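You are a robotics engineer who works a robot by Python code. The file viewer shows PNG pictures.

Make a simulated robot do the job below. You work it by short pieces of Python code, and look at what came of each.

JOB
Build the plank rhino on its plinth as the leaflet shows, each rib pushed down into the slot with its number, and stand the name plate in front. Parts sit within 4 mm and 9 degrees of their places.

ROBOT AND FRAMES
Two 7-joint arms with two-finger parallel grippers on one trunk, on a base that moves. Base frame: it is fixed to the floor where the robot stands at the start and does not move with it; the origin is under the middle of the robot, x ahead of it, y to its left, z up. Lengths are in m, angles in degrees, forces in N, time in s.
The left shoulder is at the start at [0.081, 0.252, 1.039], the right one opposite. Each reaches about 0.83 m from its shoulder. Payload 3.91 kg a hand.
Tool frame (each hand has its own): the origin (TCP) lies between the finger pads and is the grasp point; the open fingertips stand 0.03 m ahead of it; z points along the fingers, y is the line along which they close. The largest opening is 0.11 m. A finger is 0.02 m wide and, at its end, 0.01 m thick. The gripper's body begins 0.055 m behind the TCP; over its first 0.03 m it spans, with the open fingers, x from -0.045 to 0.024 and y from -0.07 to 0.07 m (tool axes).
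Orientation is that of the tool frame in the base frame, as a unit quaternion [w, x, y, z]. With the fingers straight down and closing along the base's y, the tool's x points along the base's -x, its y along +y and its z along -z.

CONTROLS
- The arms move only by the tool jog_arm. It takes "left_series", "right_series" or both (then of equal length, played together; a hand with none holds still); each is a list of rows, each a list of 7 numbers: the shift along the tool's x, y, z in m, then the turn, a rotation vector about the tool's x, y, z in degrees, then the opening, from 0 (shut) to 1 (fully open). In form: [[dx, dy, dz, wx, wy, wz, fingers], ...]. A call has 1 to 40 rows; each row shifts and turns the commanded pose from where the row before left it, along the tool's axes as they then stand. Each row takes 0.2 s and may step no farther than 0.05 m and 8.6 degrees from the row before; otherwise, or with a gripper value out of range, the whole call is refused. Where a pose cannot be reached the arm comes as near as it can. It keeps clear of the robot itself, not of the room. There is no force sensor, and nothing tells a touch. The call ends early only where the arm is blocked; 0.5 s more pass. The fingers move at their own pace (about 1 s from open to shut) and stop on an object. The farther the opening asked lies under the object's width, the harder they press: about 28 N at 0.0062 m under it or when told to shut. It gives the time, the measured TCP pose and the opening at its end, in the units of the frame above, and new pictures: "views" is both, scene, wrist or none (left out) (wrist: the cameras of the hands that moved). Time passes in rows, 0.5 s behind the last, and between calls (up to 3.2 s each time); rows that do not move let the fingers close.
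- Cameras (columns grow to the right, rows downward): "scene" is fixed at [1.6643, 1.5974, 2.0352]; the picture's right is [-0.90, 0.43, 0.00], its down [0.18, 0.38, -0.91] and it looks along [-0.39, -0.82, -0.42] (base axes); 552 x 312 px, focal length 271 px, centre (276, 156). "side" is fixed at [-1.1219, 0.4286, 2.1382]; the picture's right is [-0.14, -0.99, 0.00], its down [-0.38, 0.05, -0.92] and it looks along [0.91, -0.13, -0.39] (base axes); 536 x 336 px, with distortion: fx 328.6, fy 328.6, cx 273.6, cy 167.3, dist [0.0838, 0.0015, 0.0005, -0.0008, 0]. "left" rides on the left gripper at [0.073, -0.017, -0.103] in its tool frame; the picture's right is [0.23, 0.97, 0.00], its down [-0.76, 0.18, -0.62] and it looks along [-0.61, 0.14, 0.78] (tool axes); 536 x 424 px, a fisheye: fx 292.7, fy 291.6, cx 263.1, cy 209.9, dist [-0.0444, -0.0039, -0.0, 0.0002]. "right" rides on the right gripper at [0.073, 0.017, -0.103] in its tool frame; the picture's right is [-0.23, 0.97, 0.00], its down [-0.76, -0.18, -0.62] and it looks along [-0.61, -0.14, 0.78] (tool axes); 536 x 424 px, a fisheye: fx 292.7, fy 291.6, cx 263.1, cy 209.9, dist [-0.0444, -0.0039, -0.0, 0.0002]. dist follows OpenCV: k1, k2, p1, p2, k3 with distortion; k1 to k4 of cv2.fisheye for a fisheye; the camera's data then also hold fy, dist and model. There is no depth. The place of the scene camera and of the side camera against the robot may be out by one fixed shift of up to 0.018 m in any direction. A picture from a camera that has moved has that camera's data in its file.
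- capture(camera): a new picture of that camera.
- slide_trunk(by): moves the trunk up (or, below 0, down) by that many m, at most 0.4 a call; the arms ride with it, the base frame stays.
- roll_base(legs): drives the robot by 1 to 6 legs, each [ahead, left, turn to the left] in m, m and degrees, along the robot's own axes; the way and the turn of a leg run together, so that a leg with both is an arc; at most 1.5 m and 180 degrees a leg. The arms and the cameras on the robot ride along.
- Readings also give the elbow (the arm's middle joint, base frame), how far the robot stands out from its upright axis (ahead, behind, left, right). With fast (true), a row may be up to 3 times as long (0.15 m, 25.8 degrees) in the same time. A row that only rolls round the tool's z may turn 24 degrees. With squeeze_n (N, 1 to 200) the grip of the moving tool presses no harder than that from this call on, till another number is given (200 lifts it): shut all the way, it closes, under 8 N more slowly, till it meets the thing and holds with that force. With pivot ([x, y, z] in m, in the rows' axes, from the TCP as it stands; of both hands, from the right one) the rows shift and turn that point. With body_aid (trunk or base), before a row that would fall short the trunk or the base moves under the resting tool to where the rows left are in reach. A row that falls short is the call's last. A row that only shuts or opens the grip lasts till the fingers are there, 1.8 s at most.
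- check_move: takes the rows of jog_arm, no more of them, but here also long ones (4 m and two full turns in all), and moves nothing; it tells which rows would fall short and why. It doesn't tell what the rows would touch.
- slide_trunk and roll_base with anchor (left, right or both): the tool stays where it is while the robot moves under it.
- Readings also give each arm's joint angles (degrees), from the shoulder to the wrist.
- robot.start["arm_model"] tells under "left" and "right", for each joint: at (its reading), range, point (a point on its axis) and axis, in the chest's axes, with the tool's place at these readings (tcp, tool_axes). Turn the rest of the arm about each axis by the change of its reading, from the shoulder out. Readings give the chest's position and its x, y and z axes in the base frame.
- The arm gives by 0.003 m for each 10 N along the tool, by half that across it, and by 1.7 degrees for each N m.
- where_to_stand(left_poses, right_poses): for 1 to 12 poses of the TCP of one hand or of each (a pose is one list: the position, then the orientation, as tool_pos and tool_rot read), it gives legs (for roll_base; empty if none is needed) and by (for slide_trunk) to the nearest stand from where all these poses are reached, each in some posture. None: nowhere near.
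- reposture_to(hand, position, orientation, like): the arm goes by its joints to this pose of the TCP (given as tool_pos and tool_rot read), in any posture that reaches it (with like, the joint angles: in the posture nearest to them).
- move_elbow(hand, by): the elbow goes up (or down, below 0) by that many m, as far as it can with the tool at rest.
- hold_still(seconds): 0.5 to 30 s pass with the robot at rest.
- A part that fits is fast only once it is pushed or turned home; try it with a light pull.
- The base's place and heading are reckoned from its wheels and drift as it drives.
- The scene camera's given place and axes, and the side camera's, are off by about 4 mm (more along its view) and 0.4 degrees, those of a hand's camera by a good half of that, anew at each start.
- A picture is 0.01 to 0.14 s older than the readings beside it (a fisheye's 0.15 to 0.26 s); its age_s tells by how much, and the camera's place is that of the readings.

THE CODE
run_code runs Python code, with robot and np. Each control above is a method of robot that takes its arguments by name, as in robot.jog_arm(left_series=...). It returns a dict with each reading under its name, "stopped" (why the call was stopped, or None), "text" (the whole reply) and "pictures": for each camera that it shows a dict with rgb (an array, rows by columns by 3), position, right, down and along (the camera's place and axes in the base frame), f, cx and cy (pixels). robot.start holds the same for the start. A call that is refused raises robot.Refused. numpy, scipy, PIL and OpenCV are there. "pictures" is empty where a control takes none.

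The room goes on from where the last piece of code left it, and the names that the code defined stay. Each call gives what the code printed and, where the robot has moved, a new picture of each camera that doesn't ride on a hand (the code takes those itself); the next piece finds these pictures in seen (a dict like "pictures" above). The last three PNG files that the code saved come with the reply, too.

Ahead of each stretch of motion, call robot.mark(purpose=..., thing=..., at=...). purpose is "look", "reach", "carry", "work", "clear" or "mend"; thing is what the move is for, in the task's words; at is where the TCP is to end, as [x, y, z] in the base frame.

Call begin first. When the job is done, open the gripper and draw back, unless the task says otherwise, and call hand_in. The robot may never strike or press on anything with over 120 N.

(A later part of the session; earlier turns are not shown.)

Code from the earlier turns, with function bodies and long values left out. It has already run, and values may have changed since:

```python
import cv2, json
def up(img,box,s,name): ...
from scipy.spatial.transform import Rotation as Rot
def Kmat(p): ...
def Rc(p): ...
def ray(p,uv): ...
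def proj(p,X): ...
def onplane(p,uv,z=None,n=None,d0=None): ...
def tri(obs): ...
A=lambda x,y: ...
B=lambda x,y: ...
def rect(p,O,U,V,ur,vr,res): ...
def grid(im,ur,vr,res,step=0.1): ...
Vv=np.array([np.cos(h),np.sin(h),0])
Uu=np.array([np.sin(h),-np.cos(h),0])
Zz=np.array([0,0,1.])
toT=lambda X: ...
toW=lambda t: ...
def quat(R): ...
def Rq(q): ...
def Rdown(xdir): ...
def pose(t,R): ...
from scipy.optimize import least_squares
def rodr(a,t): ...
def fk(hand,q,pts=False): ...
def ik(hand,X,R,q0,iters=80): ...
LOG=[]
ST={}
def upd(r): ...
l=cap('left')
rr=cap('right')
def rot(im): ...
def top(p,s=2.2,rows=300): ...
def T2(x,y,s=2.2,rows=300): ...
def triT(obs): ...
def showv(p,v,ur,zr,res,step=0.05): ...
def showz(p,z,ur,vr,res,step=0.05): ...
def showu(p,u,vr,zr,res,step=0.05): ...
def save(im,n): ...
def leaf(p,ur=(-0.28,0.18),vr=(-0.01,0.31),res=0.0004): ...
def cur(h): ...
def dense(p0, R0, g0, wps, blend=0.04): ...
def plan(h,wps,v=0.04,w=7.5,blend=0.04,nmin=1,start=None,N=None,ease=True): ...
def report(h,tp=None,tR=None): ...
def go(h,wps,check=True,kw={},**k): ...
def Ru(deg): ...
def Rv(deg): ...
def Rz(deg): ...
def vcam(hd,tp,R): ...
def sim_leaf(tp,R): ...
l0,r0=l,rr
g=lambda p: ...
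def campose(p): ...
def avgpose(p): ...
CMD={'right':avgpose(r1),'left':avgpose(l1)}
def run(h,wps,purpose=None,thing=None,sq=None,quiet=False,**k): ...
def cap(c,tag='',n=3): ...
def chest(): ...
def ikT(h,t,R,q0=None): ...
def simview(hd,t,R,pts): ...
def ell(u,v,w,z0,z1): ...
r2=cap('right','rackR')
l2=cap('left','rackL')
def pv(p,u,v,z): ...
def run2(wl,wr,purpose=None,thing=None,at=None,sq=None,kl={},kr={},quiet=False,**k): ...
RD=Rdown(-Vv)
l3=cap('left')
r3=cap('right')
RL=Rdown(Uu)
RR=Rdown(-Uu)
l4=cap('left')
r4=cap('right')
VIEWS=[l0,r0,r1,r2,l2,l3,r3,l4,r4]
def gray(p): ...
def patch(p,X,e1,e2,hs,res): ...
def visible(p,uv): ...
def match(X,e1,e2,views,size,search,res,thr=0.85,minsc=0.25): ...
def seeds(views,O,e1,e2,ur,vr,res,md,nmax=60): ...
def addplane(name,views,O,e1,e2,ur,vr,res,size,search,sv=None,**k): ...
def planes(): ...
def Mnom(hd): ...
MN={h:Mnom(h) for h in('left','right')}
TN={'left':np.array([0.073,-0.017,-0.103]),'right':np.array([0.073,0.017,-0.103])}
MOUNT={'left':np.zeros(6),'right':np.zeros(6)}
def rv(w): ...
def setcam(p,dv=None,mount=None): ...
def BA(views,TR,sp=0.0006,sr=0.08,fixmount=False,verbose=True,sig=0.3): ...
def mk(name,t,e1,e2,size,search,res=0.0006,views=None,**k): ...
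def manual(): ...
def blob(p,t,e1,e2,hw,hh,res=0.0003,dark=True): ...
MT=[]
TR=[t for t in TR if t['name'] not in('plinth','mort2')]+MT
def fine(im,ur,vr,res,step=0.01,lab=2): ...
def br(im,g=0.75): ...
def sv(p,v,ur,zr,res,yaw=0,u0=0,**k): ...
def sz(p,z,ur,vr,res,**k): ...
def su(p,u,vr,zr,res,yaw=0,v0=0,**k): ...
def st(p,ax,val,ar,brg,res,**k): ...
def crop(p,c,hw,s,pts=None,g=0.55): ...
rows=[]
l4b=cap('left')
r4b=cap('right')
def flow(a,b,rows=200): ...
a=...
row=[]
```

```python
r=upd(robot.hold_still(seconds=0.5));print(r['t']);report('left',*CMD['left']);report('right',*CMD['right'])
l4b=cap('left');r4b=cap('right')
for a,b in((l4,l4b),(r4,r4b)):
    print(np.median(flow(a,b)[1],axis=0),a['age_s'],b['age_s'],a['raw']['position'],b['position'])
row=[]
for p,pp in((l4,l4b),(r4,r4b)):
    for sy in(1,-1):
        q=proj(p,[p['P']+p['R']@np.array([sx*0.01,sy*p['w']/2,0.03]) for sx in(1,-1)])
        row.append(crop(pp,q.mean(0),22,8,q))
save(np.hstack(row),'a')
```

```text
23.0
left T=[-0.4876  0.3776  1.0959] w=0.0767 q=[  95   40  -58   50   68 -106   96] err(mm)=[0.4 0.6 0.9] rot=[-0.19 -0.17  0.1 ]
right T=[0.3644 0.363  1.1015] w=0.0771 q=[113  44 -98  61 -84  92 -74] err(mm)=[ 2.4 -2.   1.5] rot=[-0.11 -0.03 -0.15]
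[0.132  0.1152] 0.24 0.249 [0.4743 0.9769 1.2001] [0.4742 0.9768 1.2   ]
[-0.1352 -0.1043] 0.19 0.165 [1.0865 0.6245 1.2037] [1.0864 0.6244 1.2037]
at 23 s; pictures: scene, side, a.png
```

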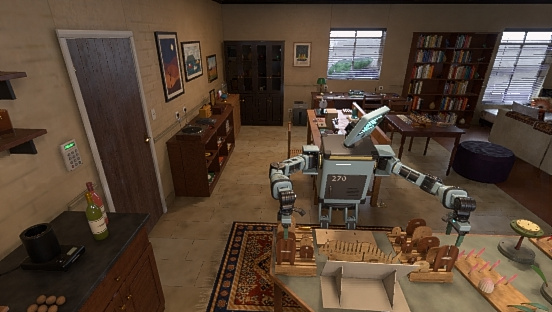

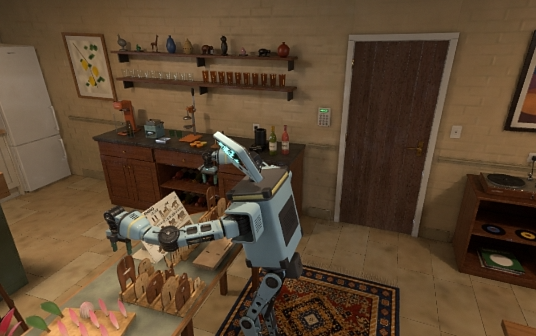

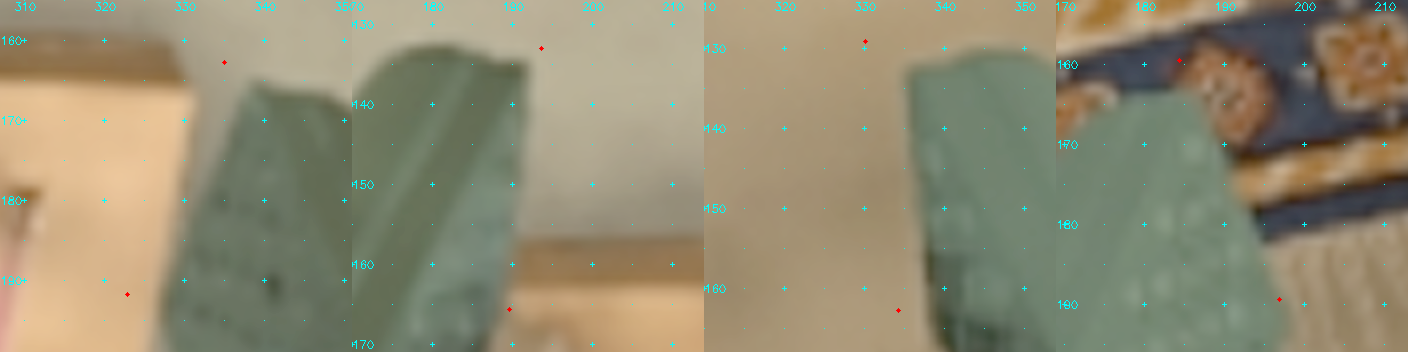

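```python
FING=[('left',0.1099,1,1,365.1,172.1),('left',0.1099,-1,1,352.3,199.1),('left',0.1099,1,-1,162.4,131.1),('left',0.1099,-1,-1,159.9,161.4),
('left',0.0767,1,1,338.4,165.3),('left',0.0767,-1,1,326.8,194.1),('left',0.0767,1,-1,192.4,134.8),('left',0.0767,-1,-1,188.8,167.0),
('right',0.1098,1,1,365.9,126.8),('right',0.1098,-1,1,367.0,158.8),('right',0.1098,1,-1,160.1,169.3),('right',0.1098,-1,-1,172.9,196.4),
('right',0.0771,1,1,335.1,132.2),('right',0.0771,-1,1,338.6,164.3),('right',0.0771,1,-1,186.1,163.0),('right',0.0771,-1,-1,198.2,191.8)]
def toolcam(h,m=None):
    m=MOUNT[h] if m is None else m
    p={k:l0[k] for k in('f','fy','cx','cy','dist','model')};p['position']=TN[h]+m[:3];p['right'],p['down'],p['along']=MN[h]@rv(m[3:]).T;return p
GP=np.array([0.01,0.03,0.0,0.0])
def fres(m,gp):
    c={'left':toolcam('left',m[:6]),'right':toolcam('right',m[6:12])}
    return np.concatenate([proj(c[h],[gp[3]+sx*gp[0],sy*(w/2+gp[2]),gp[1]])-[u,v] for h,w,sx,sy,u,v in FING])
import inspect
def BA(views,TR,sp=0.0006,sr=0.08,fixmount=False,verbose=True,sig=0.3):
    global GP
    vi={id(p):i for i,p in enumerate(views)};nv=len(views)
    TR=[t for t in TR if sum(id(p) in vi for p,_ in t['obs'])>1]
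    per=[[] for _ in views]
    for j,t in enumerate(TR):
        for p,uv in t['obs']:
            if id(p) in vi: per[vi[id(p)]].append((j,uv[0],uv[1]))
    per=[np.array(a).reshape(-1,3) for a in per]
    x=np.r_[MOUNT['left'],MOUNT['right'],GP,np.concatenate([p.get('dv',np.zeros(6)) for p in views]),np.concatenate([t['X'] for t in TR])]
    x0=x.copy();b=16;o=b+6*nv
    pw=np.r_[np.tile([1/0.002]*3+[1/np.radians(0.3)]*3,2),[1/0.0005,1/0.002,1/0.0005,1/0.0005],np.tile([1/sp]*3+[1/np.radians(sr)]*3,nv),np.concatenate([[20,20,1/0.003 if t['name']=='floor' else 20] for t in TR])]
    xp=x0.copy();xp[b:o]=0;xp[:12]=0;xp[12:16]=[0.01,0.03,0,0]
    for j,t in enumerate(TR):
        if t['name']=='floor': xp[o+3*j+2]=0
    def vres(i,x,dX=0):
        p=views[i];setcam(p,x[b+6*i:b+6+6*i],x[0:6] if p['cam']=='left' else x[6:12])
        a=per[i];X=x[o:].reshape(-1,3)[a[:,0].astype(int)]+dX
        return (proj(p,X).reshape(-1,2)-a[:,1:])
    for it in range(12):
        H=np.diag(pw**2);g=pw**2*(x-xp);allr=[]
        fr=fres(x[:12],x[12:16]);Jf=[]
        for c in range(16):
            y=x[:16].copy();y[c]+=1e-6;Jf.append((fres(y[:12],y[12:])-fr)/1e-6)
        Jf=np.array(Jf).T/0.7;H[:16,:16]+=Jf.T@Jf;g[:16]+=Jf.T@fr/0.7
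        for i,p in enumerate(views):
            if not len(per[i]): allr.append(np.zeros((0,2)));continue
            r=vres(i,x);allr.append(r);mo=0 if p['cam']=='left' else 6
            cols=list(range(mo,mo+6))+list(range(b+6*i,b+6+6*i));Jc=[]
            for c in cols:
                y=x.copy();y[c]+=1e-6;Jc.append((vres(i,y)-r)/1e-6)
            for k in range(3): Jc.append((vres(i,x,np.eye(3)[k]*1e-6)-r)/1e-6)
            Jc=np.stack(Jc,-1);sc=max(0.5,4/(it+1))
            wt=1/(1+(r**2).sum(1)/sc**2)/sig**2
            for m,j in enumerate(per[i][:,0].astype(int)):
                cc=cols+[o+3*j,o+3*j+1,o+3*j+2];H[np.ix_(cc,cc)]+=wt[m]*Jc[m].T@Jc[m];g[cc]+=wt[m]*Jc[m].T@r[m]
        x=x-np.linalg.solve(H,g)
    MOUNT['left']=x[:6].copy();MOUNT['right']=x[6:12].copy();GP=x[12:16].copy()
    for i,p in enumerate(views): p['dv']=x[b+6*i:b+6+6*i].copy();setcam(p)
    for j,t in enumerate(TR): t['X']=x[o+3*j:o+3*j+3].copy()
    if verbose:
        sd=np.sqrt(np.diag(np.linalg.inv(H)))[:12];f=np.array([1e3]*3+[57.3]*3)
        for k,h in enumerate(('left','right')): print(h,(MOUNT[h]*f).round(2),'+-',(sd[6*k:6*k+6]*f).round(2))
        print('finger',GP*1000,'rms',fr.std().round(2))
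        for i,p in enumerate(views):
            if verbose is True or i>=len(views)-verbose: print(i,p['cam'],len(per[i]),'med',np.median(np.hypot(*allr[i].T)).round(2) if len(per[i]) else '',(p['dv']*f).round(2))
BA(VIEWS,TR)
for t in MT: print(t['name'],toT(t['X']))
for p in VIEWS:
    if 'cmd' in p: print(p['cam'],((toT(p['P'])-toT(p['cmd'][0]))*1000).round(1),np.degrees(np.array([Uu,Vv,Zz])@Rot.from_matrix(p['R']@p['cmd'][1].T).as_rotvec()).round(2))
save(np.vstack([sz(l4,1.032,(-0.55,-0.42),(0.355,0.40),0.00015,step=0.005),sz(r4,1.038,(0.30,0.43),(0.34,0.385),0.00015,step=0.005)]),'b')
save(np.hstack([sv(p,0.375,(-0.55,-0.425),(0.93,1.05),0.0003) for p in(l0,l3)]+[sv(p,0.3615,(0.30,0.425),(0.93,1.05),0.0003) for p in(r3,)]),'a')
```

```text
left [ 1.47 -0.7  -1.96  0.03  0.04 -0.09] +- [0.66 0.35 0.94 0.09 0.12 0.08]
right [-0.35 -0.83 -0.09 -0.25 -0.26 -0.23] +- [0.58 0.28 0.87 0.06 0.07 0.07]
finger [ 9.6025 28.914   0.6866  0.1031] rms 0.35
0 left 20 med 0.2 [ 0.16  0.26 -0.64  0.01  0.03 -0.06]
1 right 43 med 0.09 [-0.36  0.67 -0.46  0.02 -0.01  0.05]
2 right 22 med 0.04 [ 0.46 -0.48  0.01 -0.02 -0.01 -0.06]
3 right 22 med 0.22 [-0.07 -0.11  0.06 -0.01  0.    0.02]
4 left 15 med 0.09 [-0.75 -0.15  0.57 -0.03 -0.04  0.11]
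5 left 11 med 0.18 [ 0.16 -0.41  0.27 -0.    0.01 -0.01]
6 right 19 med 0.1 [-0.1  -0.05  0.15  0.03 -0.02 -0.05]
7 left 12 med 0.14 [ 0.16  0.07  0.35  0.02  0.   -0.02]
8 right 31 med 0.14 [ 0.32  0.19 -0.38  0.06 -0.01  0.07]
mortFB [-0.0912  0.1444  0.834 ]
mortHB [0.0936 0.1426 0.8337]
mortHF [0.0924 0.0705 0.8332]
right [ 0.8 -1.   0.9] [-0.1   0.07 -0.41]
left [-2.   0.6  0.8] [ 0.02  0.06 -0.01]
left [ 0.5  1.2 -0.5] [-0.03  0.17 -0.01]
right [-0.2 -1.3  0.2] [-0.12  0.01 -0.35]
left [-0.4  0.9  1.9] [-0.16 -0.13  0.11]
right [ 1.6 -1.7  0.7] [ 0.05  0.   -0.19]
at 23 s; pictures: b.png, a.png
```

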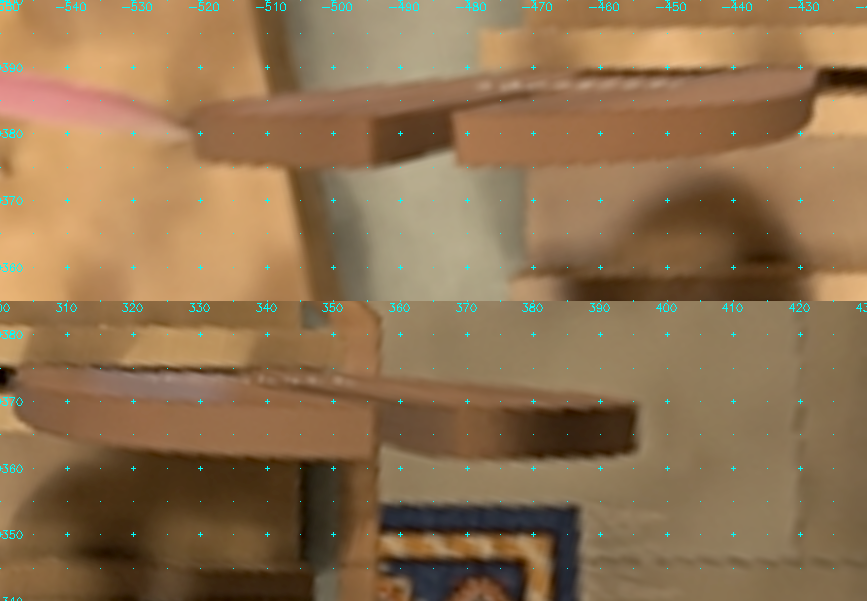

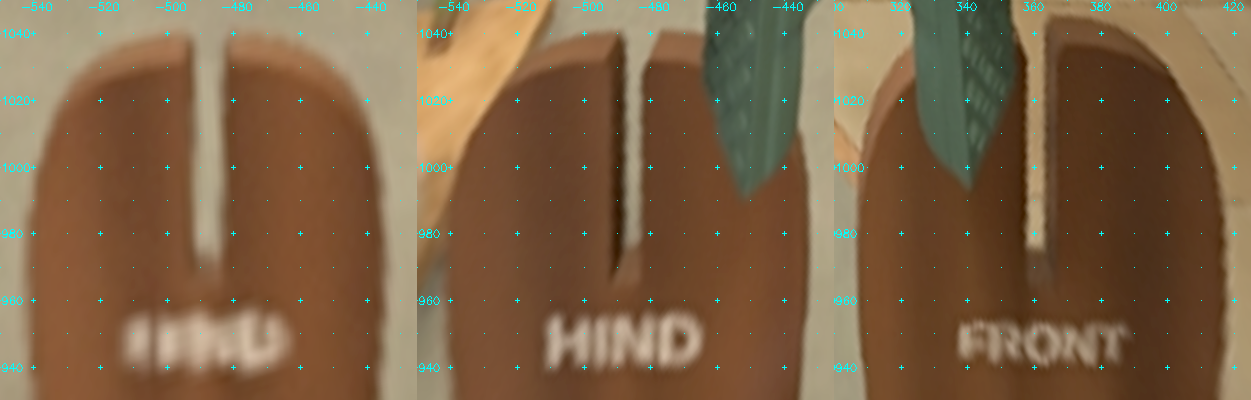

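```python
OBS={'left':[],'right':[]}   # (cmd pose, measured pose) pairs in free air
for p in VIEWS:
    if 'cmd' in p: OBS[p['cam']].append([p['cmd'],(p['P'],p['R'])])
def rebase(h,last=12,verbose=True):
    O=OBS[h][-last:];c=np.mean([o[0][0] for o in O],axis=0)
    def f(x): return np.concatenate([np.r_[(rv(x[3:])@(a[0]-c)+c+x[:3]-b[0])/0.0006,Rot.from_matrix(rv(x[3:])@a[1]@b[1].T).as_rotvec()/np.radians(0.12)] for a,b in O])
    x=least_squares(f,np.zeros(6),x_scale=1e-3).x;D=lambda a:(rv(x[3:])@(a[0]-c)+c+x[:3],rv(x[3:])@a[1])
    for o in OBS[h]: o[0]=D(o[0])
    CMD[h]=D(CMD[h])
    if verbose: print('rebase',h,(x[:3]*1e3).round(2),np.degrees(x[3:]).round(2),'res',f(x).std().round(2))
rebase('left');rebase('right')
_plan=plan
def plan(h,wps,tail=0,grip=None,**k):
    N=k.pop('N',None);ex=tail+(grip is not None)
    rows,poses=_plan(h,wps,N=(N-ex if N else None),**k)
    if grip is not None: rows.append([0.]*6+[float(grip)]);poses.append(poses[-1])
    for i in range(tail): rows.append([0.]*6+[rows[-1][6]]);poses.append(poses[-1])
    return rows,poses
def cap(c,tag='',n=3,free=True):
    ps=[robot.capture(camera=c)['pictures'][c] for i in range(n)]
    p=ps[-1];p['rgb']=np.round(np.mean([q['rgb'] for q in ps],axis=0)).astype(np.uint8);p['cam']=c;p['tag']=tag
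    if c in('left','right'):
        p['tp'],p['tR']=cur(c);p['w']=ST[c+'_grip_width'];p['q']=ST[c+'_joint angles'];p['cmd']=CMD[c]
        p['raw']={k:np.array(p[k]) for k in('position','right','down','along')}
        p['ap'],p['aR']=avgpose(p);setcam(p)
        print(' cap',c,len(LOG),'pose-cmd',((toT(p['P'])-toT(CMD[c][0]))*1000).round(1),np.degrees(np.array([Uu,Vv,Zz])@Rot.from_matrix(p['R']@CMD[c][1].T).as_rotvec()).round(2))
        if free: OBS[c].append([CMD[c],(p['P'],p['R'])])
    p['id']=len(LOG);LOG.append(p);return p
r=run2([(toW([-0.488,0.379,1.06]),RL,0.35),(toW([-0.488,0.379,1.022]),RL,0.22)],[(toW([0.362,0.3655,1.065]),Rz(-0.5)@RR,0.35),(toW([0.362,0.3655,1.028]),Rz(-0.5)@RR,0.22)],'reach','hind leg and front leg',at='left',v=0.025,grip=0,tail=1)
l5=cap('left',free=False);r5=cap('right',free=False);save(np.hstack([top(l5,1.4),top(r5,1.4)]),'a')
```

```text
rebase left [-0.1   1.1   0.73] [-0.    0.05 -0.03] res 1.37
rebase right [ 0.01 -1.52  0.59] [-0.04  0.04 -0.28] res 1.61
left T=[-0.4883  0.3778  1.0229] w=0.0078 q=[ 89  41 -60  51  69 -98  96] err(mm)=[-0.3 -1.2  0.9] rot=[-0.11 -0.03 -0.01]
right T=[0.3631 0.3656 1.0278] w=0.0078 q=[ 108   44 -101   61  -84   84  -73] err(mm)=[ 1.1  0.1 -0.2] rot=[-0.11 -0.03 -0.23]
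 cap left 21 pose-cmd [-0.8 -0.7  0.2] [-0.08 -0.02 -0.05]
 cap right 22 pose-cmd [1.  0.2 0.6] [-0.12 -0.05 -0.22]
at 25 s; pictures: scene, side, a.png
```

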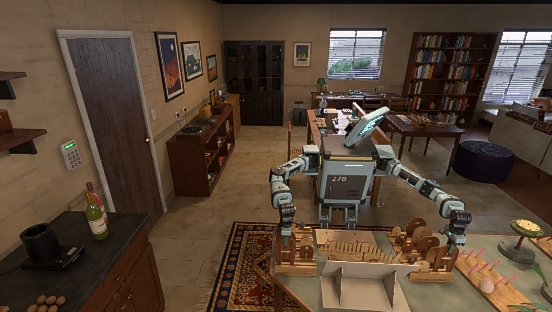

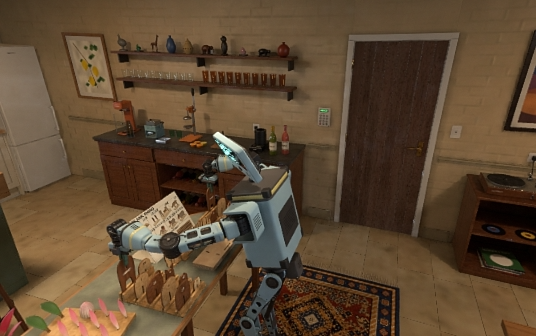

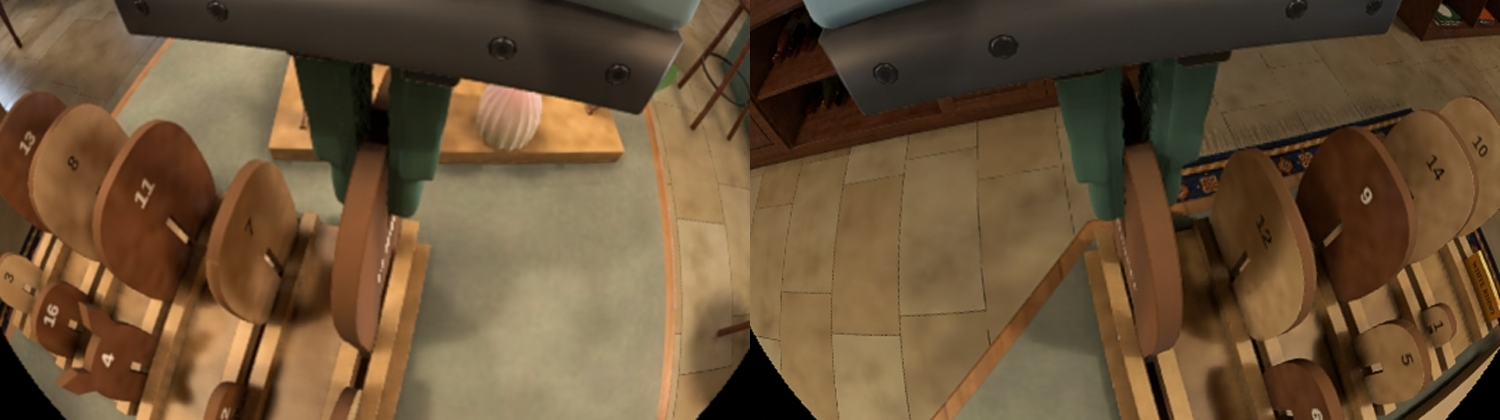

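```python
def vcam(hd,tp,R):
    p={k:l0[k] for k in('f','fy','cx','cy','dist','model')};p['cam']=hd;p['ap']=np.array(tp);p['aR']=R;setcam(p);return p
def simview(hd,t,R,pts,base=None):
    p=vcam(hd,toW(t),R);im=(base or (rr if hd=='right' else l))['rgb'].copy()//2
    for X in pts: cv2.polylines(im,[proj(p,[toW(x) for x in X]).astype(np.int32)],False,(255,255,0),1)
    return rot(im[:300])
def legpts(u,v,zb): return [[u,v+a,zb+b] for a,b in[(-.047,0),(-.025,0),(-.018,.085),(.018,.085),(.025,0),(.047,0),(.053,.17),(.03,.215),(-.03,.215),(-.053,.17),(-.047,0)]]
pl=[[-0.206,0.036,0.834],[0.166,0.033,0.834],[0.167,0.176,0.834],[-0.205,0.18,0.834],[-0.206,0.036,0.834]]
pts=[legpts(0.093,0.1066,0.85),pl]
c=[([0.33,0.12,1.20],RD),([0.33,0.15,1.20],Rz(15)@RD),([0.32,0.13,1.20],Rz(25)@RD),([0.31,0.10,1.20],Rz(10)@RD)]
ims=[]
for t,R in c: print(ikT('right',t,R));ims.append(simview('right',t,R,pts,r5))
save(np.vstack([np.hstack(ims[:2]),np.hstack(ims[2:])]),'a')
print(ikT('left',[0.093,0.1066,1.076],RD,[100,-10,-90,80,90,-90,95]))
```

```text
(array([ 126.,   76.,  -86.,  120.,  -71.,  109., -132.]), np.float64(0.0), 6, array([ 0.52, -0.09,  1.28]))
(array([ 126.,   72.,  -88.,  115.,  -73.,  108., -150.]), np.float64(0.0), 7, array([ 0.52, -0.07,  1.29]))
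(array([ 125.,   73.,  -85.,  119.,  -72.,  109., -156.]), np.float64(0.0), 6, array([ 0.52, -0.08,  1.28]))
(array([ 126.,   76.,  -83.,  125.,  -69.,  109., -137.]), np.float64(0.0), 6, array([ 0.52, -0.09,  1.28]))
(array([114.,  -9., -94.,  91., 100., -85.,  99.]), np.float64(0.0), 14, array([-0.21,  0.13,  1.29]))
at 25 s; pictures: a.png
```

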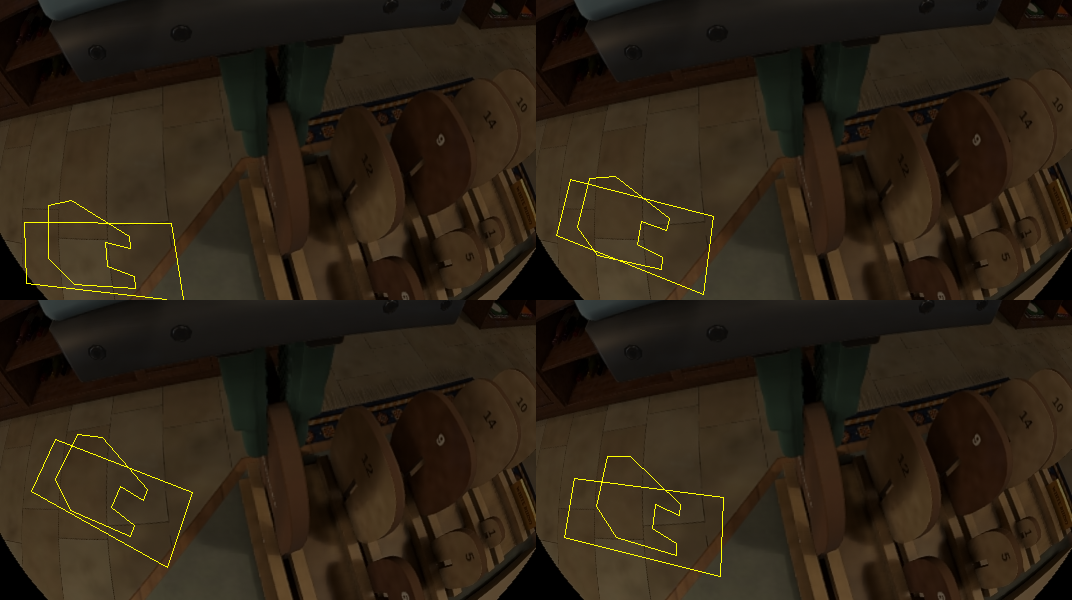

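```python
RP=Rz(-0.6)@RD
wl=[(toW([-0.488,0.379,1.10]),RL,0,0.0),(toW([-0.485,0.375,1.19]),RL,0,0.04),(toW([-0.25,0.22,1.205]),Rz(40)@RD,0,0.1),(toW([0.07,0.11,1.16]),RP,0,0.06),(toW([0.093,0.1066,1.075]),RP,0)]
wr=[(toW([0.362,0.3655,1.105]),Rz(-0.5)@RR,0,0.0),(toW([0.362,0.36,1.205]),RR,0,0.03),(toW([0.35,0.15,1.21]),Rz(12)@RD,0)]
r=run2(wl,wr,'carry','hind leg',at='left',tail=1)
l6=cap('left');r6=cap('right');save(top(l6,2.2),'a');save(top(r6,2.2),'b')
```

```text
left T=[0.0925 0.1058 1.0742] w=0.0078 q=[109  -9 -90  91  96 -89  99] err(mm)=[-0.5 -0.8 -0.8] rot=[-0.16 -0.04 -0.29]
right T=[0.3502 0.1487 1.2088] w=0.0078 q=[ 127   74  -88  113  -74  110 -150] err(mm)=[ 0.2 -1.3 -1.2] rot=[ 0.01 -0.26  0.12]
 cap left 23 pose-cmd [-0.5 -0.6 -0.6] [-0.17 -0.06 -0.32]
 cap right 24 pose-cmd [ 0.6 -1.2 -0.1] [ 0.07 -0.27  0.07]
at 30 s; pictures: scene, side, a.png, b.png
```

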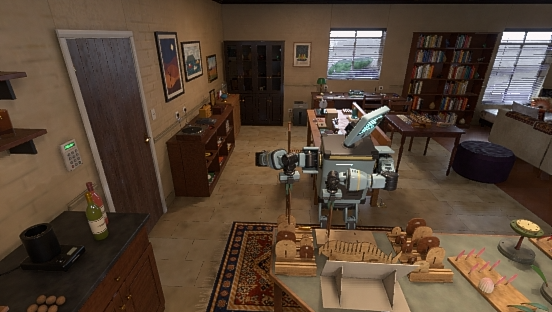

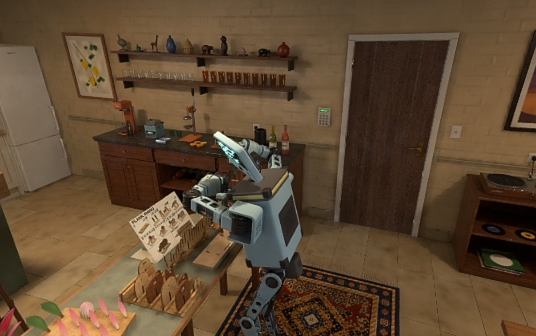

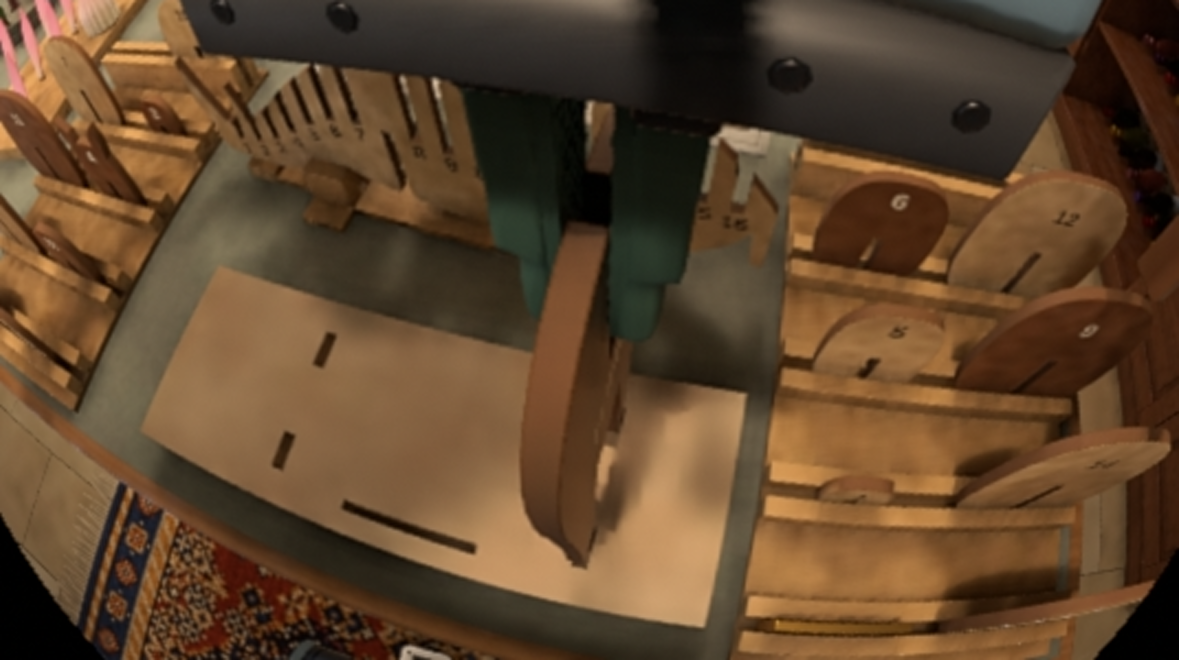

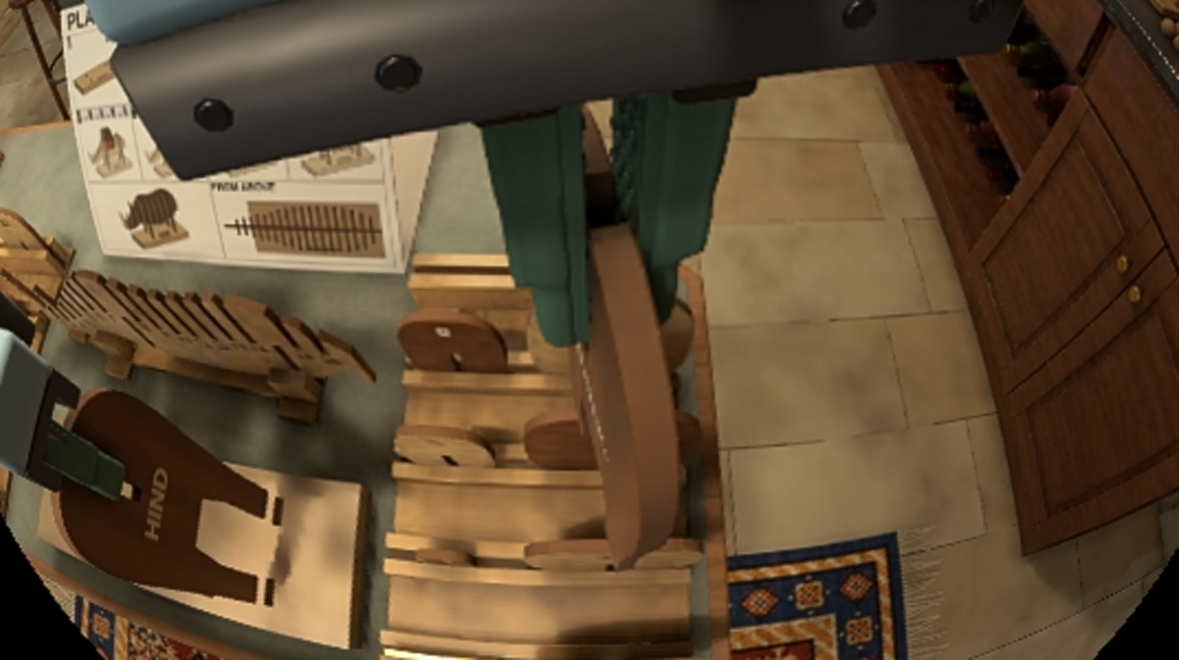

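```python
SZ={'leaflet':(0.016,0.0007),'rug':(0.05,0.003),'floor':(0.06,0.003),'board':(0.015,0.001)}
def match2(ref,p,X,e1,e2,size,search,res,thr=0.85):
    hs=int(size/res);ss=int(search/res);n=np.cross(e1,e2)
    if (p['position']-X)@n<=0: return None
    _,uv=patch(p,X,e1,e2,hs,res)
    if not visible(p,uv).all(): return None
    J=np.c_[uv[hs,hs+1]-uv[hs,hs-1],uv[hs+1,hs]-uv[hs-1,hs]]/2;sv_=np.linalg.svd(J)[1];s=sv_[1]
    if s<0.125 or sv_[1]/sv_[0]<0.25: return None
    T=cv2.GaussianBlur(patch(ref,X,e1,e2,hs,res)[0],(0,0),max(0.8,0.4/s));I=cv2.GaussianBlur(patch(p,X,e1,e2,hs+ss,res)[0],(0,0),max(0.8,0.3/s))
    c=cv2.matchTemplate(I,T,cv2.TM_CCOEFF_NORMED);iy,ix=np.unravel_index(c.argmax(),c.shape)
    if c.max()<thr or min(iy,ix)==0 or max(iy,ix)==2*ss: return None
    z=c[iy-1:iy+2,ix-1:ix+2].astype(float);gx=(z[1,2]-z[1,0])/2;gy=(z[2,1]-z[0,1])/2
    H=np.array([[z[1,2]+z[1,0]-2*z[1,1],(z[2,2]+z[0,0]-z[0,2]-z[2,0])/4],[0,z[2,1]+z[0,1]-2*z[1,1]]]);H[1,0]=H[0,1]
    ev=np.linalg.eigvalsh(-H)
    if ev[0]<=0 or ev[0]/ev[1]<0.08: return None
    dx,dy=-np.linalg.solve(H,[gx,gy])
    if max(abs(dx),abs(dy))>1: return None
    return (ix+dx-ss)*res*e1+(iy+dy-ss)*res*e2
def extend(p,skip=()):
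    n=0
    for t in TR:
        if t['name'].startswith('mort') or t['name'] in skip or t.get('dead') or any(q is p for q,_ in t['obs']): continue
        size,res=t.get('sz') or SZ.get(t['name'],(0.012,0.0006))
        d=lambda q:(q['position']-t['X'])/np.linalg.norm(q['position']-t['X'])
        ref,uv=max(t['obs'],key=lambda o:d(o[0])@d(p))
        nn=np.cross(t['e1'],t['e2']);Xr=onplane(ref,uv,n=nn,d0=t['X']@nn)
        o=match2(ref,p,Xr,t['e1'],t['e2'],size,max(0.004,res*5),res)
        if o is not None: t['obs'].append((p,proj(p,Xr+o)));n+=1
    if not any(q is p for q in VIEWS): VIEWS.append(p)
    return n
def addmort(p,names):
    for nm in names:
        t=[t for t in TR if t['name']=='mort'+nm][0]
        X,a=blob(p,toT(t['X']),Uu,Vv,0.009,0.017);t['obs'].append((p,proj(p,X)))
X,a=blob(l0,[-0.092,0.072,0.834],Uu,Vv,0.009,0.017);TR.append(dict(name='mortFF',X=X,obs=[(l0,proj(l0,X))],e1=Uu,e2=Vv))
for t in TR:
    if t['name'] in('HIND','FRONT'): t['dead']=True
print([extend(p) for p in (l6,r6)])
addmort(l6,['FB','FF'])
TR+=mk('plcorner',[0.1675,0.1765,0.834],Uu,Vv,0.008,0.005,thr=0.8)+mk('plcorner',[0.166,0.033,0.834],Uu,Vv,0.008,0.005,thr=0.8)+mk('plcorner',[-0.207,0.037,0.834],Uu,Vv,0.008,0.005,thr=0.8)
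TR+=mk('nslot',[-0.0405,0.054,0.834],Uu,Vv,0.008,0.005,thr=0.8)+mk('nslot',[0.039,0.053,0.834],Uu,Vv,0.008,0.005,thr=0.8)
BA(VIEWS,TR,verbose=2)
for t in TR:
    if t['name'][:4] in('mort','plco','nslo'): print(t['name'],toT(t['X']),[np.round(proj(p,t['X'])-uv,1).tolist() for p,uv in t['obs']])
save(np.hstack([su(r6,0.0965,(0.04,0.175),(0.80,0.96),0.00025,step=0.005,lab=4),sz(r6,0.834,(0.06,0.16),(0.03,0.19),0.00025,step=0.005,lab=4),sz(l6,0.834,(0.05,0.13),(0.03,0.19),0.00025,step=0.005,lab=4)]),'a')
```

```text
[1, 15]
left [ 1.54 -0.71 -2.46 -0.    0.04 -0.03] +- [0.64 0.33 0.9  0.08 0.1  0.07]
right [-0.34 -0.76 -0.62 -0.26 -0.23 -0.17] +- [0.57 0.26 0.81 0.05 0.06 0.06]
finger [ 9.6073 28.502   0.716   0.1272] rms 0.35
9 left 5 med 0.05 [ 0.03  0.38  0.11  0.04  0.01 -0.03]
10 right 16 med 0.14 [ 0.02  0.25  0.36 -0.02  0.01 -0.14]
plcorner [-0.2058  0.1773  0.8333] [[-0.2, -0.3], [0.2, 0.1], [-0.1, 0.2]]
mortFB [-0.0911  0.144   0.8341] [[0.2, 0.3], [-0.1, -0.1], [-0.2, 0.0], [0.1, -0.1]]
mortHB [0.0937 0.1419 0.834 ] [[-0.1, 0.0], [-0.0, -0.0], [0.1, -0.0]]
mortHF [0.0924 0.0699 0.8334] [[0.0, -0.0], [-0.0, 0.0]]
mortFF [-0.0916  0.0721  0.8341] [[-0.0, -0.1], [-0.0, 0.0]]
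plcorner [0.1673 0.1769 0.8342] [[0.0, -0.0], [0.1, 0.1], [0.0, -0.3], [-0.2, 0.3]]
nslot [-0.0413  0.0547  0.834 ] [[-0.0, 0.0], [-0.0, -0.1]]
at 30 s; pictures: a.png
```

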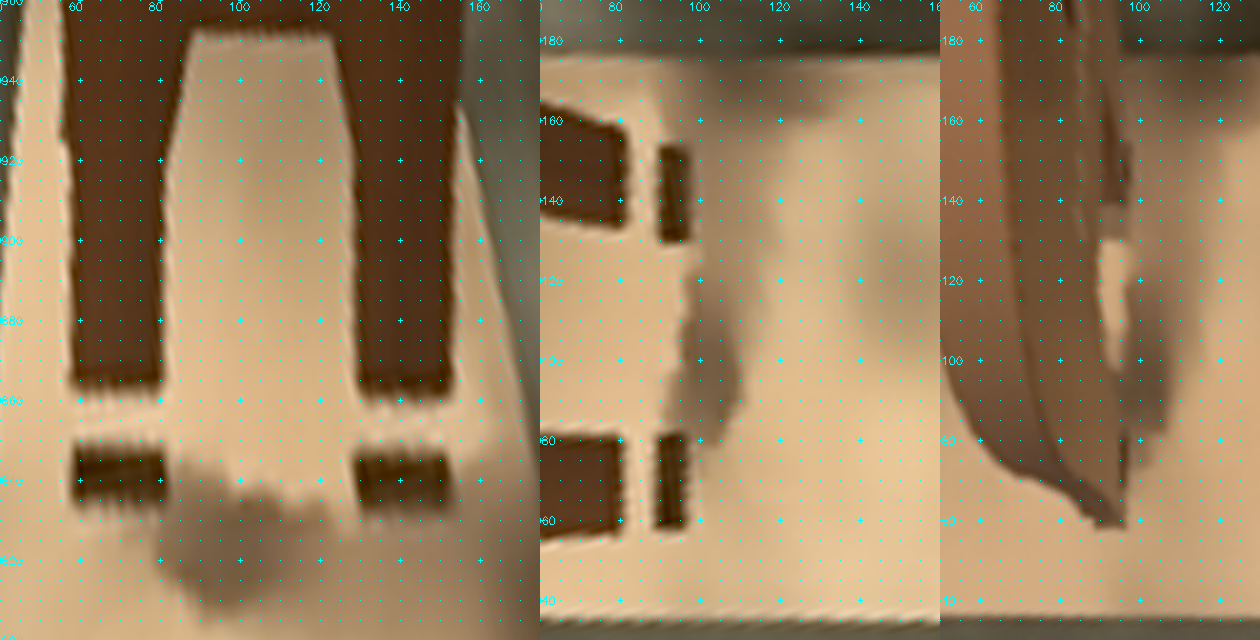

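```python
save(np.hstack([sz(l6,0.862,(0.075,0.115),(0.045,0.165),0.00012,step=0.005,lab=2),sz(l6,0.834,(0.075,0.115),(0.045,0.165),0.00012,step=0.005,lab=2),sz(r6,0.862,(0.075,0.115),(0.045,0.165),0.00012,step=0.005,lab=2),sz(r6,0.834,(0.075,0.115),(0.045,0.165),0.00012,step=0.005,lab=2)]),'a')
p=l6;print([toT(p['P']+p['R']@np.array([x,y,0.212])) for x in(0.036,-0.036) for y in(-0.004,0.004)])
```

```text
[array([0.0959, 0.0698, 0.8626]), array([0.0879, 0.0699, 0.8626]), array([0.0971, 0.1418, 0.8624]), array([0.0891, 0.1419, 0.8624])]
at 30 s; pictures: a.png
```

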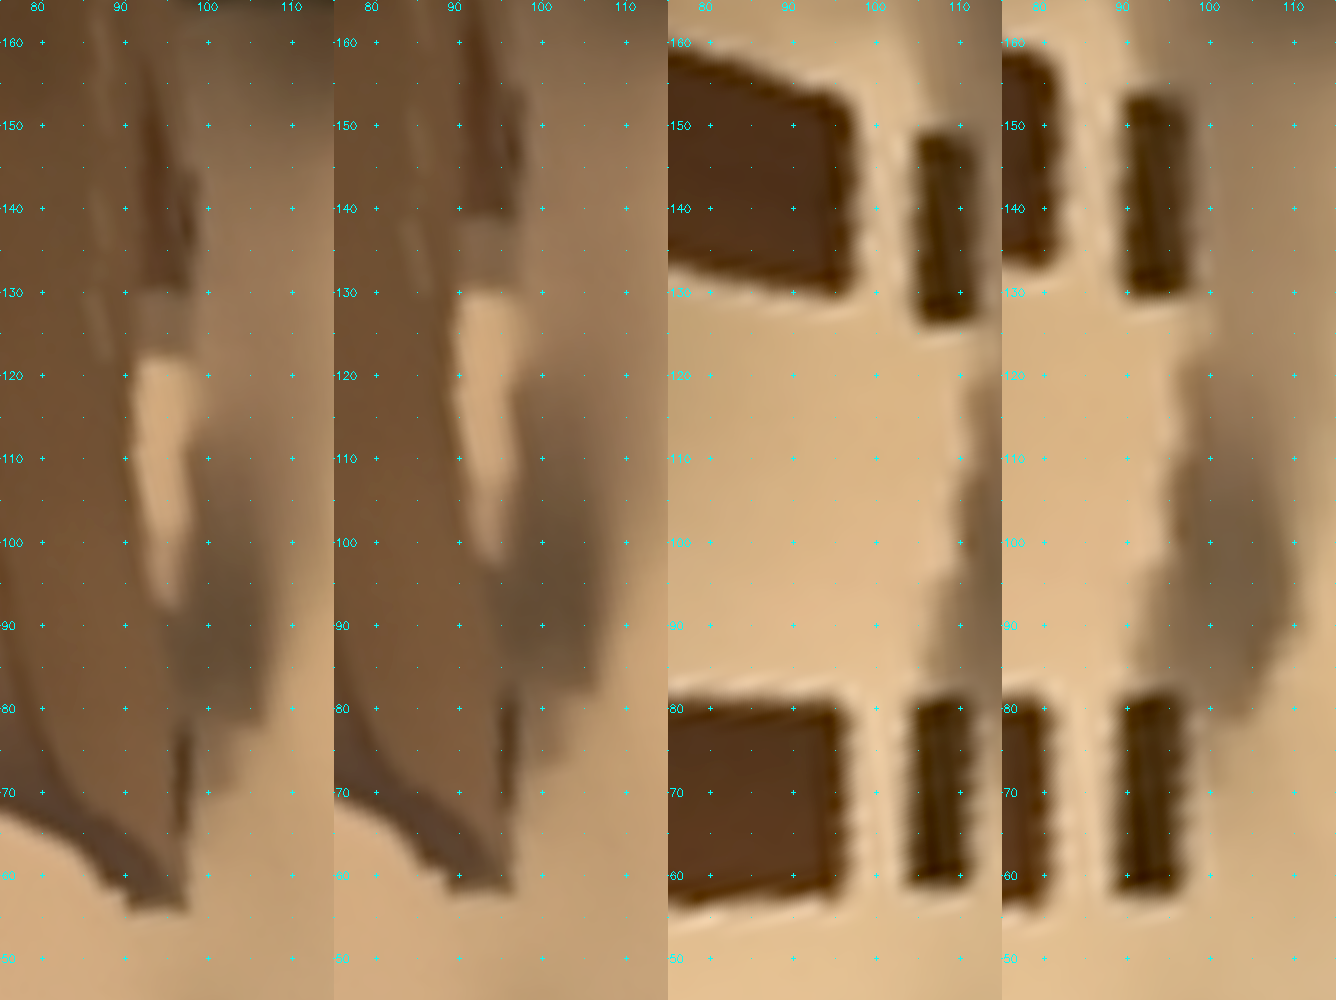

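```python
def rel(h,d,R=None):
    p,R0=CMD[h];return p+d[0]*Uu+d[1]*Vv+d[2]*Zz,(R0 if R is None else R@R0)
a,R=rel('left',[0.0006,0.0004,-0.020]);b,_=rel('left',[0.0006,0.0004,-0.033])
r=run('left',[(a,R,0,0),(b,R,0)],'carry','hind leg',v=0.008,tail=1)
l7=cap('left',free=False);r7=cap('right',free=False)
save(np.hstack([su(r7,0.0965,(0.04,0.175),(0.80,0.96),0.00025,step=0.005,lab=4),sz(l7,0.834,(0.05,0.13),(0.03,0.19),0.00025,step=0.005,lab=4)]),'a')
```

```text
left T=[0.094  0.1052 1.0424] w=0.0078 q=[106  -9 -93  91  93 -86  99] err(mm)=[ 0.4 -1.8  0.4] rot=[-0.1   0.06 -0.29]
 cap left 25 pose-cmd [-0.2 -1.7 -0.1] [-0.13  0.07 -0.36]
 cap right 26 pose-cmd [ 0.5 -0.9  0.1] [ 0.15 -0.24 -0.  ]
at 32 s; pictures: scene, side, a.png
```

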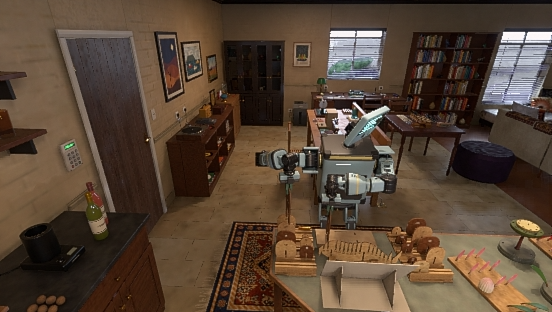

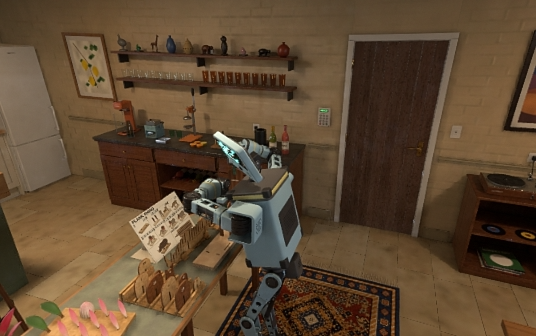

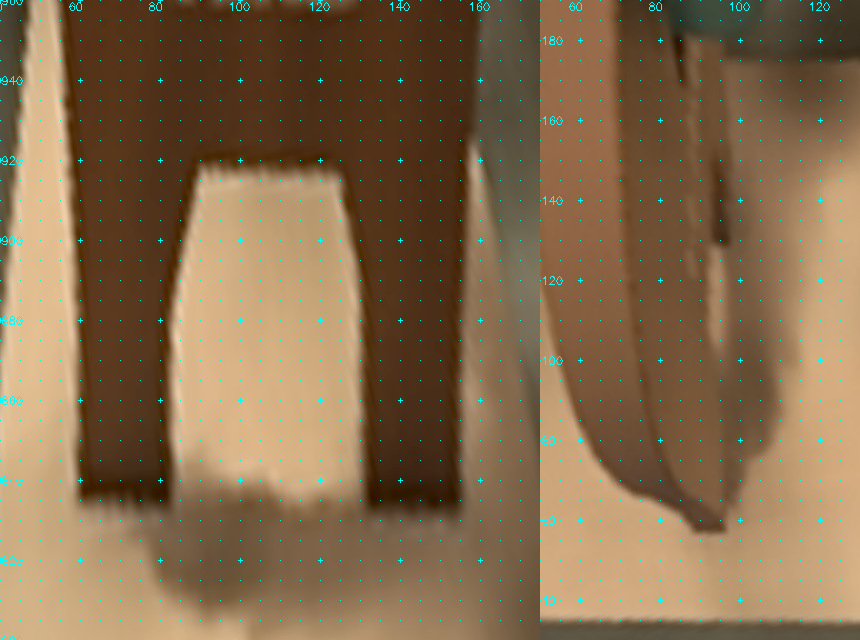

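```python
b,R=rel('left',[0,0,-0.015])
r=run('left',[(b,R,0)],'work','hind leg',v=0.006,tail=1)
l8=cap('left',free=False);r8=cap('right',free=False)
save(np.hstack([su(r8,0.0965,(0.04,0.175),(0.80,1.06),0.0004,step=0.005,lab=4),su(r7,0.0965,(0.04,0.175),(0.80,1.06),0.0004,step=0.005,lab=4)]),'a')
```

```text
left T=[0.0951 0.1054 1.0306] w=0.0078 q=[105  -9 -94  90  92 -86  99] err(mm)=[ 1.5 -1.6  3.6] rot=[-0.04  0.16 -0.29]
 cap left 27 pose-cmd [ 0.5 -0.7  2.9] [-0.04  0.14 -0.29]
 cap right 28 pose-cmd [ 0.2 -1.4  0.3] [ 0.16 -0.24 -0.01]
at 33 s; pictures: scene, side, a.png
```

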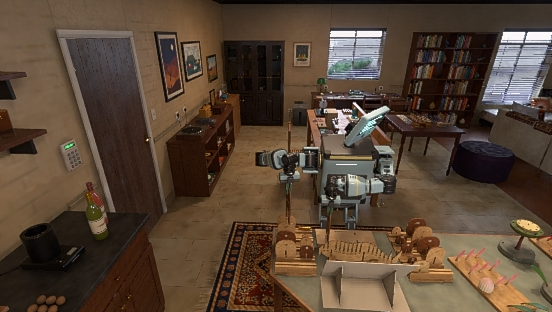

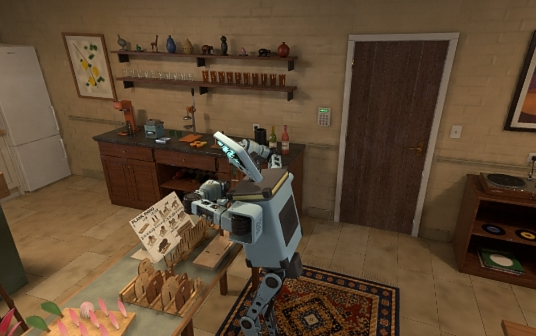

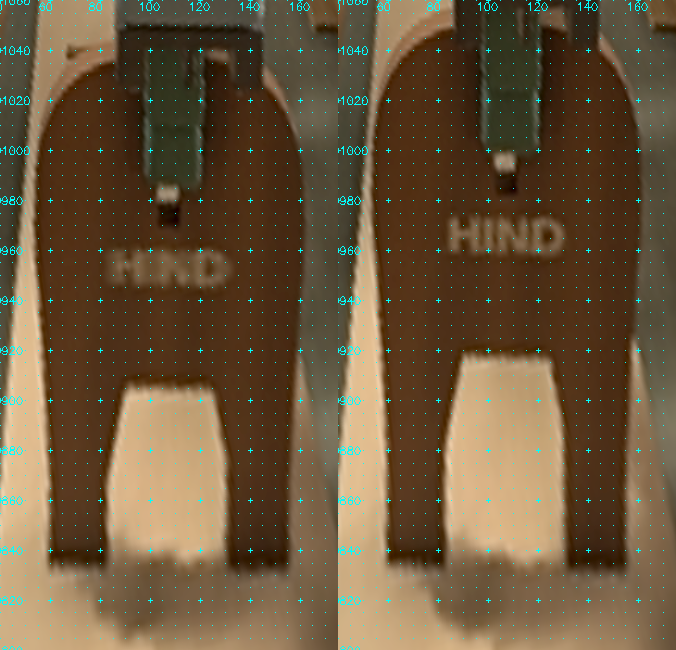

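```python
def shift(pa,pb,t,e1,e2,size,search=0.012,res=0.0005,same=True,thr=0.6):
    # displacement (mm, along e1,e2) of the patch at t from picture pa to pb; same: camera did not move
    q=dict(pa if same else pb);q['rgb']=pb['rgb'];q['g']=gray(pb)
    X=toW(t);hs=int(size/res);ss=int(search/res)
    T=cv2.GaussianBlur(patch(pa,X,e1,e2,hs,res)[0],(0,0),1);I=cv2.GaussianBlur(patch(q,X,e1,e2,hs+ss,res)[0],(0,0),1)
    c=cv2.matchTemplate(I,T,cv2.TM_CCOEFF_NORMED);iy,ix=np.unravel_index(c.argmax(),c.shape)
    if min(iy,ix)==0 or max(iy,ix)==2*ss: return None
    z=c[iy-1:iy+2,ix-1:ix+2].astype(float)
    dx=-(z[1,2]-z[1,0])/2/(z[1,2]+z[1,0]-2*z[1,1]);dy=-(z[2,1]-z[0,1])/2/(z[2,1]+z[0,1]-2*z[1,1])
    return np.round([(ix+dx-ss)*res*1e3,(iy+dy-ss)*res*1e3,c.max()],2)
b,R=rel('left',[0,0,-0.004])
r=run('left',[(b,R,0)],'work','hind leg',v=0.003,nmin=2,tail=1)
l9=cap('left',free=False);r9=cap('right',free=False)
print('leg',shift(r8,r9,[0.0965,0.107,0.952],Vv,Zz,0.025),'ref',shift(r8,r9,[0.167,0.176,0.834],Uu,Vv,0.015),'finger',shift(r8,r9,[0.0965,0.107,1.02],Vv,Zz,0.02))
print('leg 7->8',shift(r7,r8,[0.0965,0.107,0.965],Vv,Zz,0.025,0.016))
```

```text
left T=[0.0948 0.1053 1.0306] w=0.0078 q=[105  -9 -94  91  92 -86  99] err(mm)=[ 1.2 -1.7  7.6] rot=[ 0.1  -0.06 -0.19]
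 cap left 29 pose-cmd [ 0.8 -1.2  7.6] [ 0.05 -0.   -0.22]
 cap right 30 pose-cmd [-0.3 -2.1 -0.2] [ 0.08 -0.21  0.05]
leg [-0.09  0.18  1.  ] ref [0.07 0.45 1.  ] finger [-0.21  0.31  0.94]
leg 7->8 [  0.81 -13.11   0.95]
at 34 s; pictures: scene, side
```

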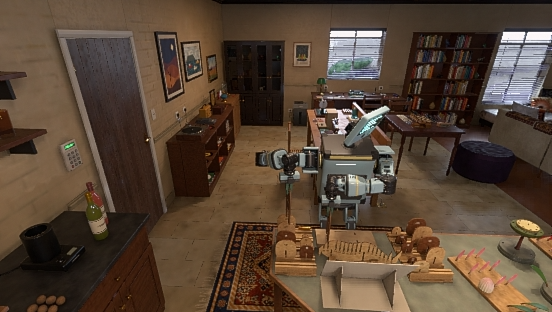

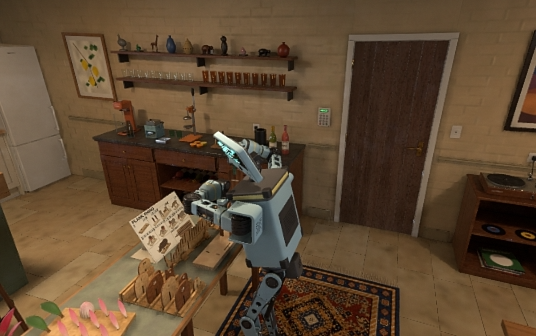

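```python
b,R=rel('left',[0,0,0.0087])
r=run('left',[(b,R,0)],'work','hind leg',v=0.005,nmin=2,tail=1)
l10=cap('left',free=False);r10=cap('right',free=False)
print('leg',shift(r9,r10,[0.0965,0.107,0.952],Vv,Zz,0.025),'ref',shift(r9,r10,[0.167,0.176,0.834],Uu,Vv,0.015),'finger',shift(r9,r10,[0.0965,0.107,1.02],Vv,Zz,0.02))
print('leg',shift(r8,r10,[0.0965,0.107,0.952],Vv,Zz,0.025),'ref',shift(r8,r10,[0.167,0.176,0.834],Uu,Vv,0.015))
for t in([-0.091,0.144,0.834],[-0.0916,0.072,0.834],[0.167,0.176,0.834]): print('own cam',shift(l8,l10,t,Uu,Vv,0.016),shift(l9,l10,t,Uu,Vv,0.016))
```

```text
left T=[0.0948 0.1063 1.0319] w=0.0078 q=[105  -9 -94  91  92 -86  99] err(mm)=[ 1.2 -0.7  0.2] rot=[-0.1   0.06 -0.19]
 cap left 31 pose-cmd [ 0.9 -0.6 -0.5] [-0.11  0.03 -0.26]
 cap right 32 pose-cmd [-0.2 -1.3  1.3] [ 0.18 -0.22 -0.01]
leg [-0.17  0.69  0.99] ref [-0.16 -0.61  1.  ] finger [-0.1   0.44  0.97]
leg [-0.32  0.92  0.99] ref [-0.09 -0.14  1.  ]
own cam [ 0.05 -0.24  1.  ] [ 0.42 -0.38  1.  ]
own cam [ 0.12 -0.22  1.  ] [ 0.63 -0.28  1.  ]
own cam [-0.18 -0.4   1.  ] [-0.02 -0.3   1.  ]
at 36 s; pictures: scene, side
```

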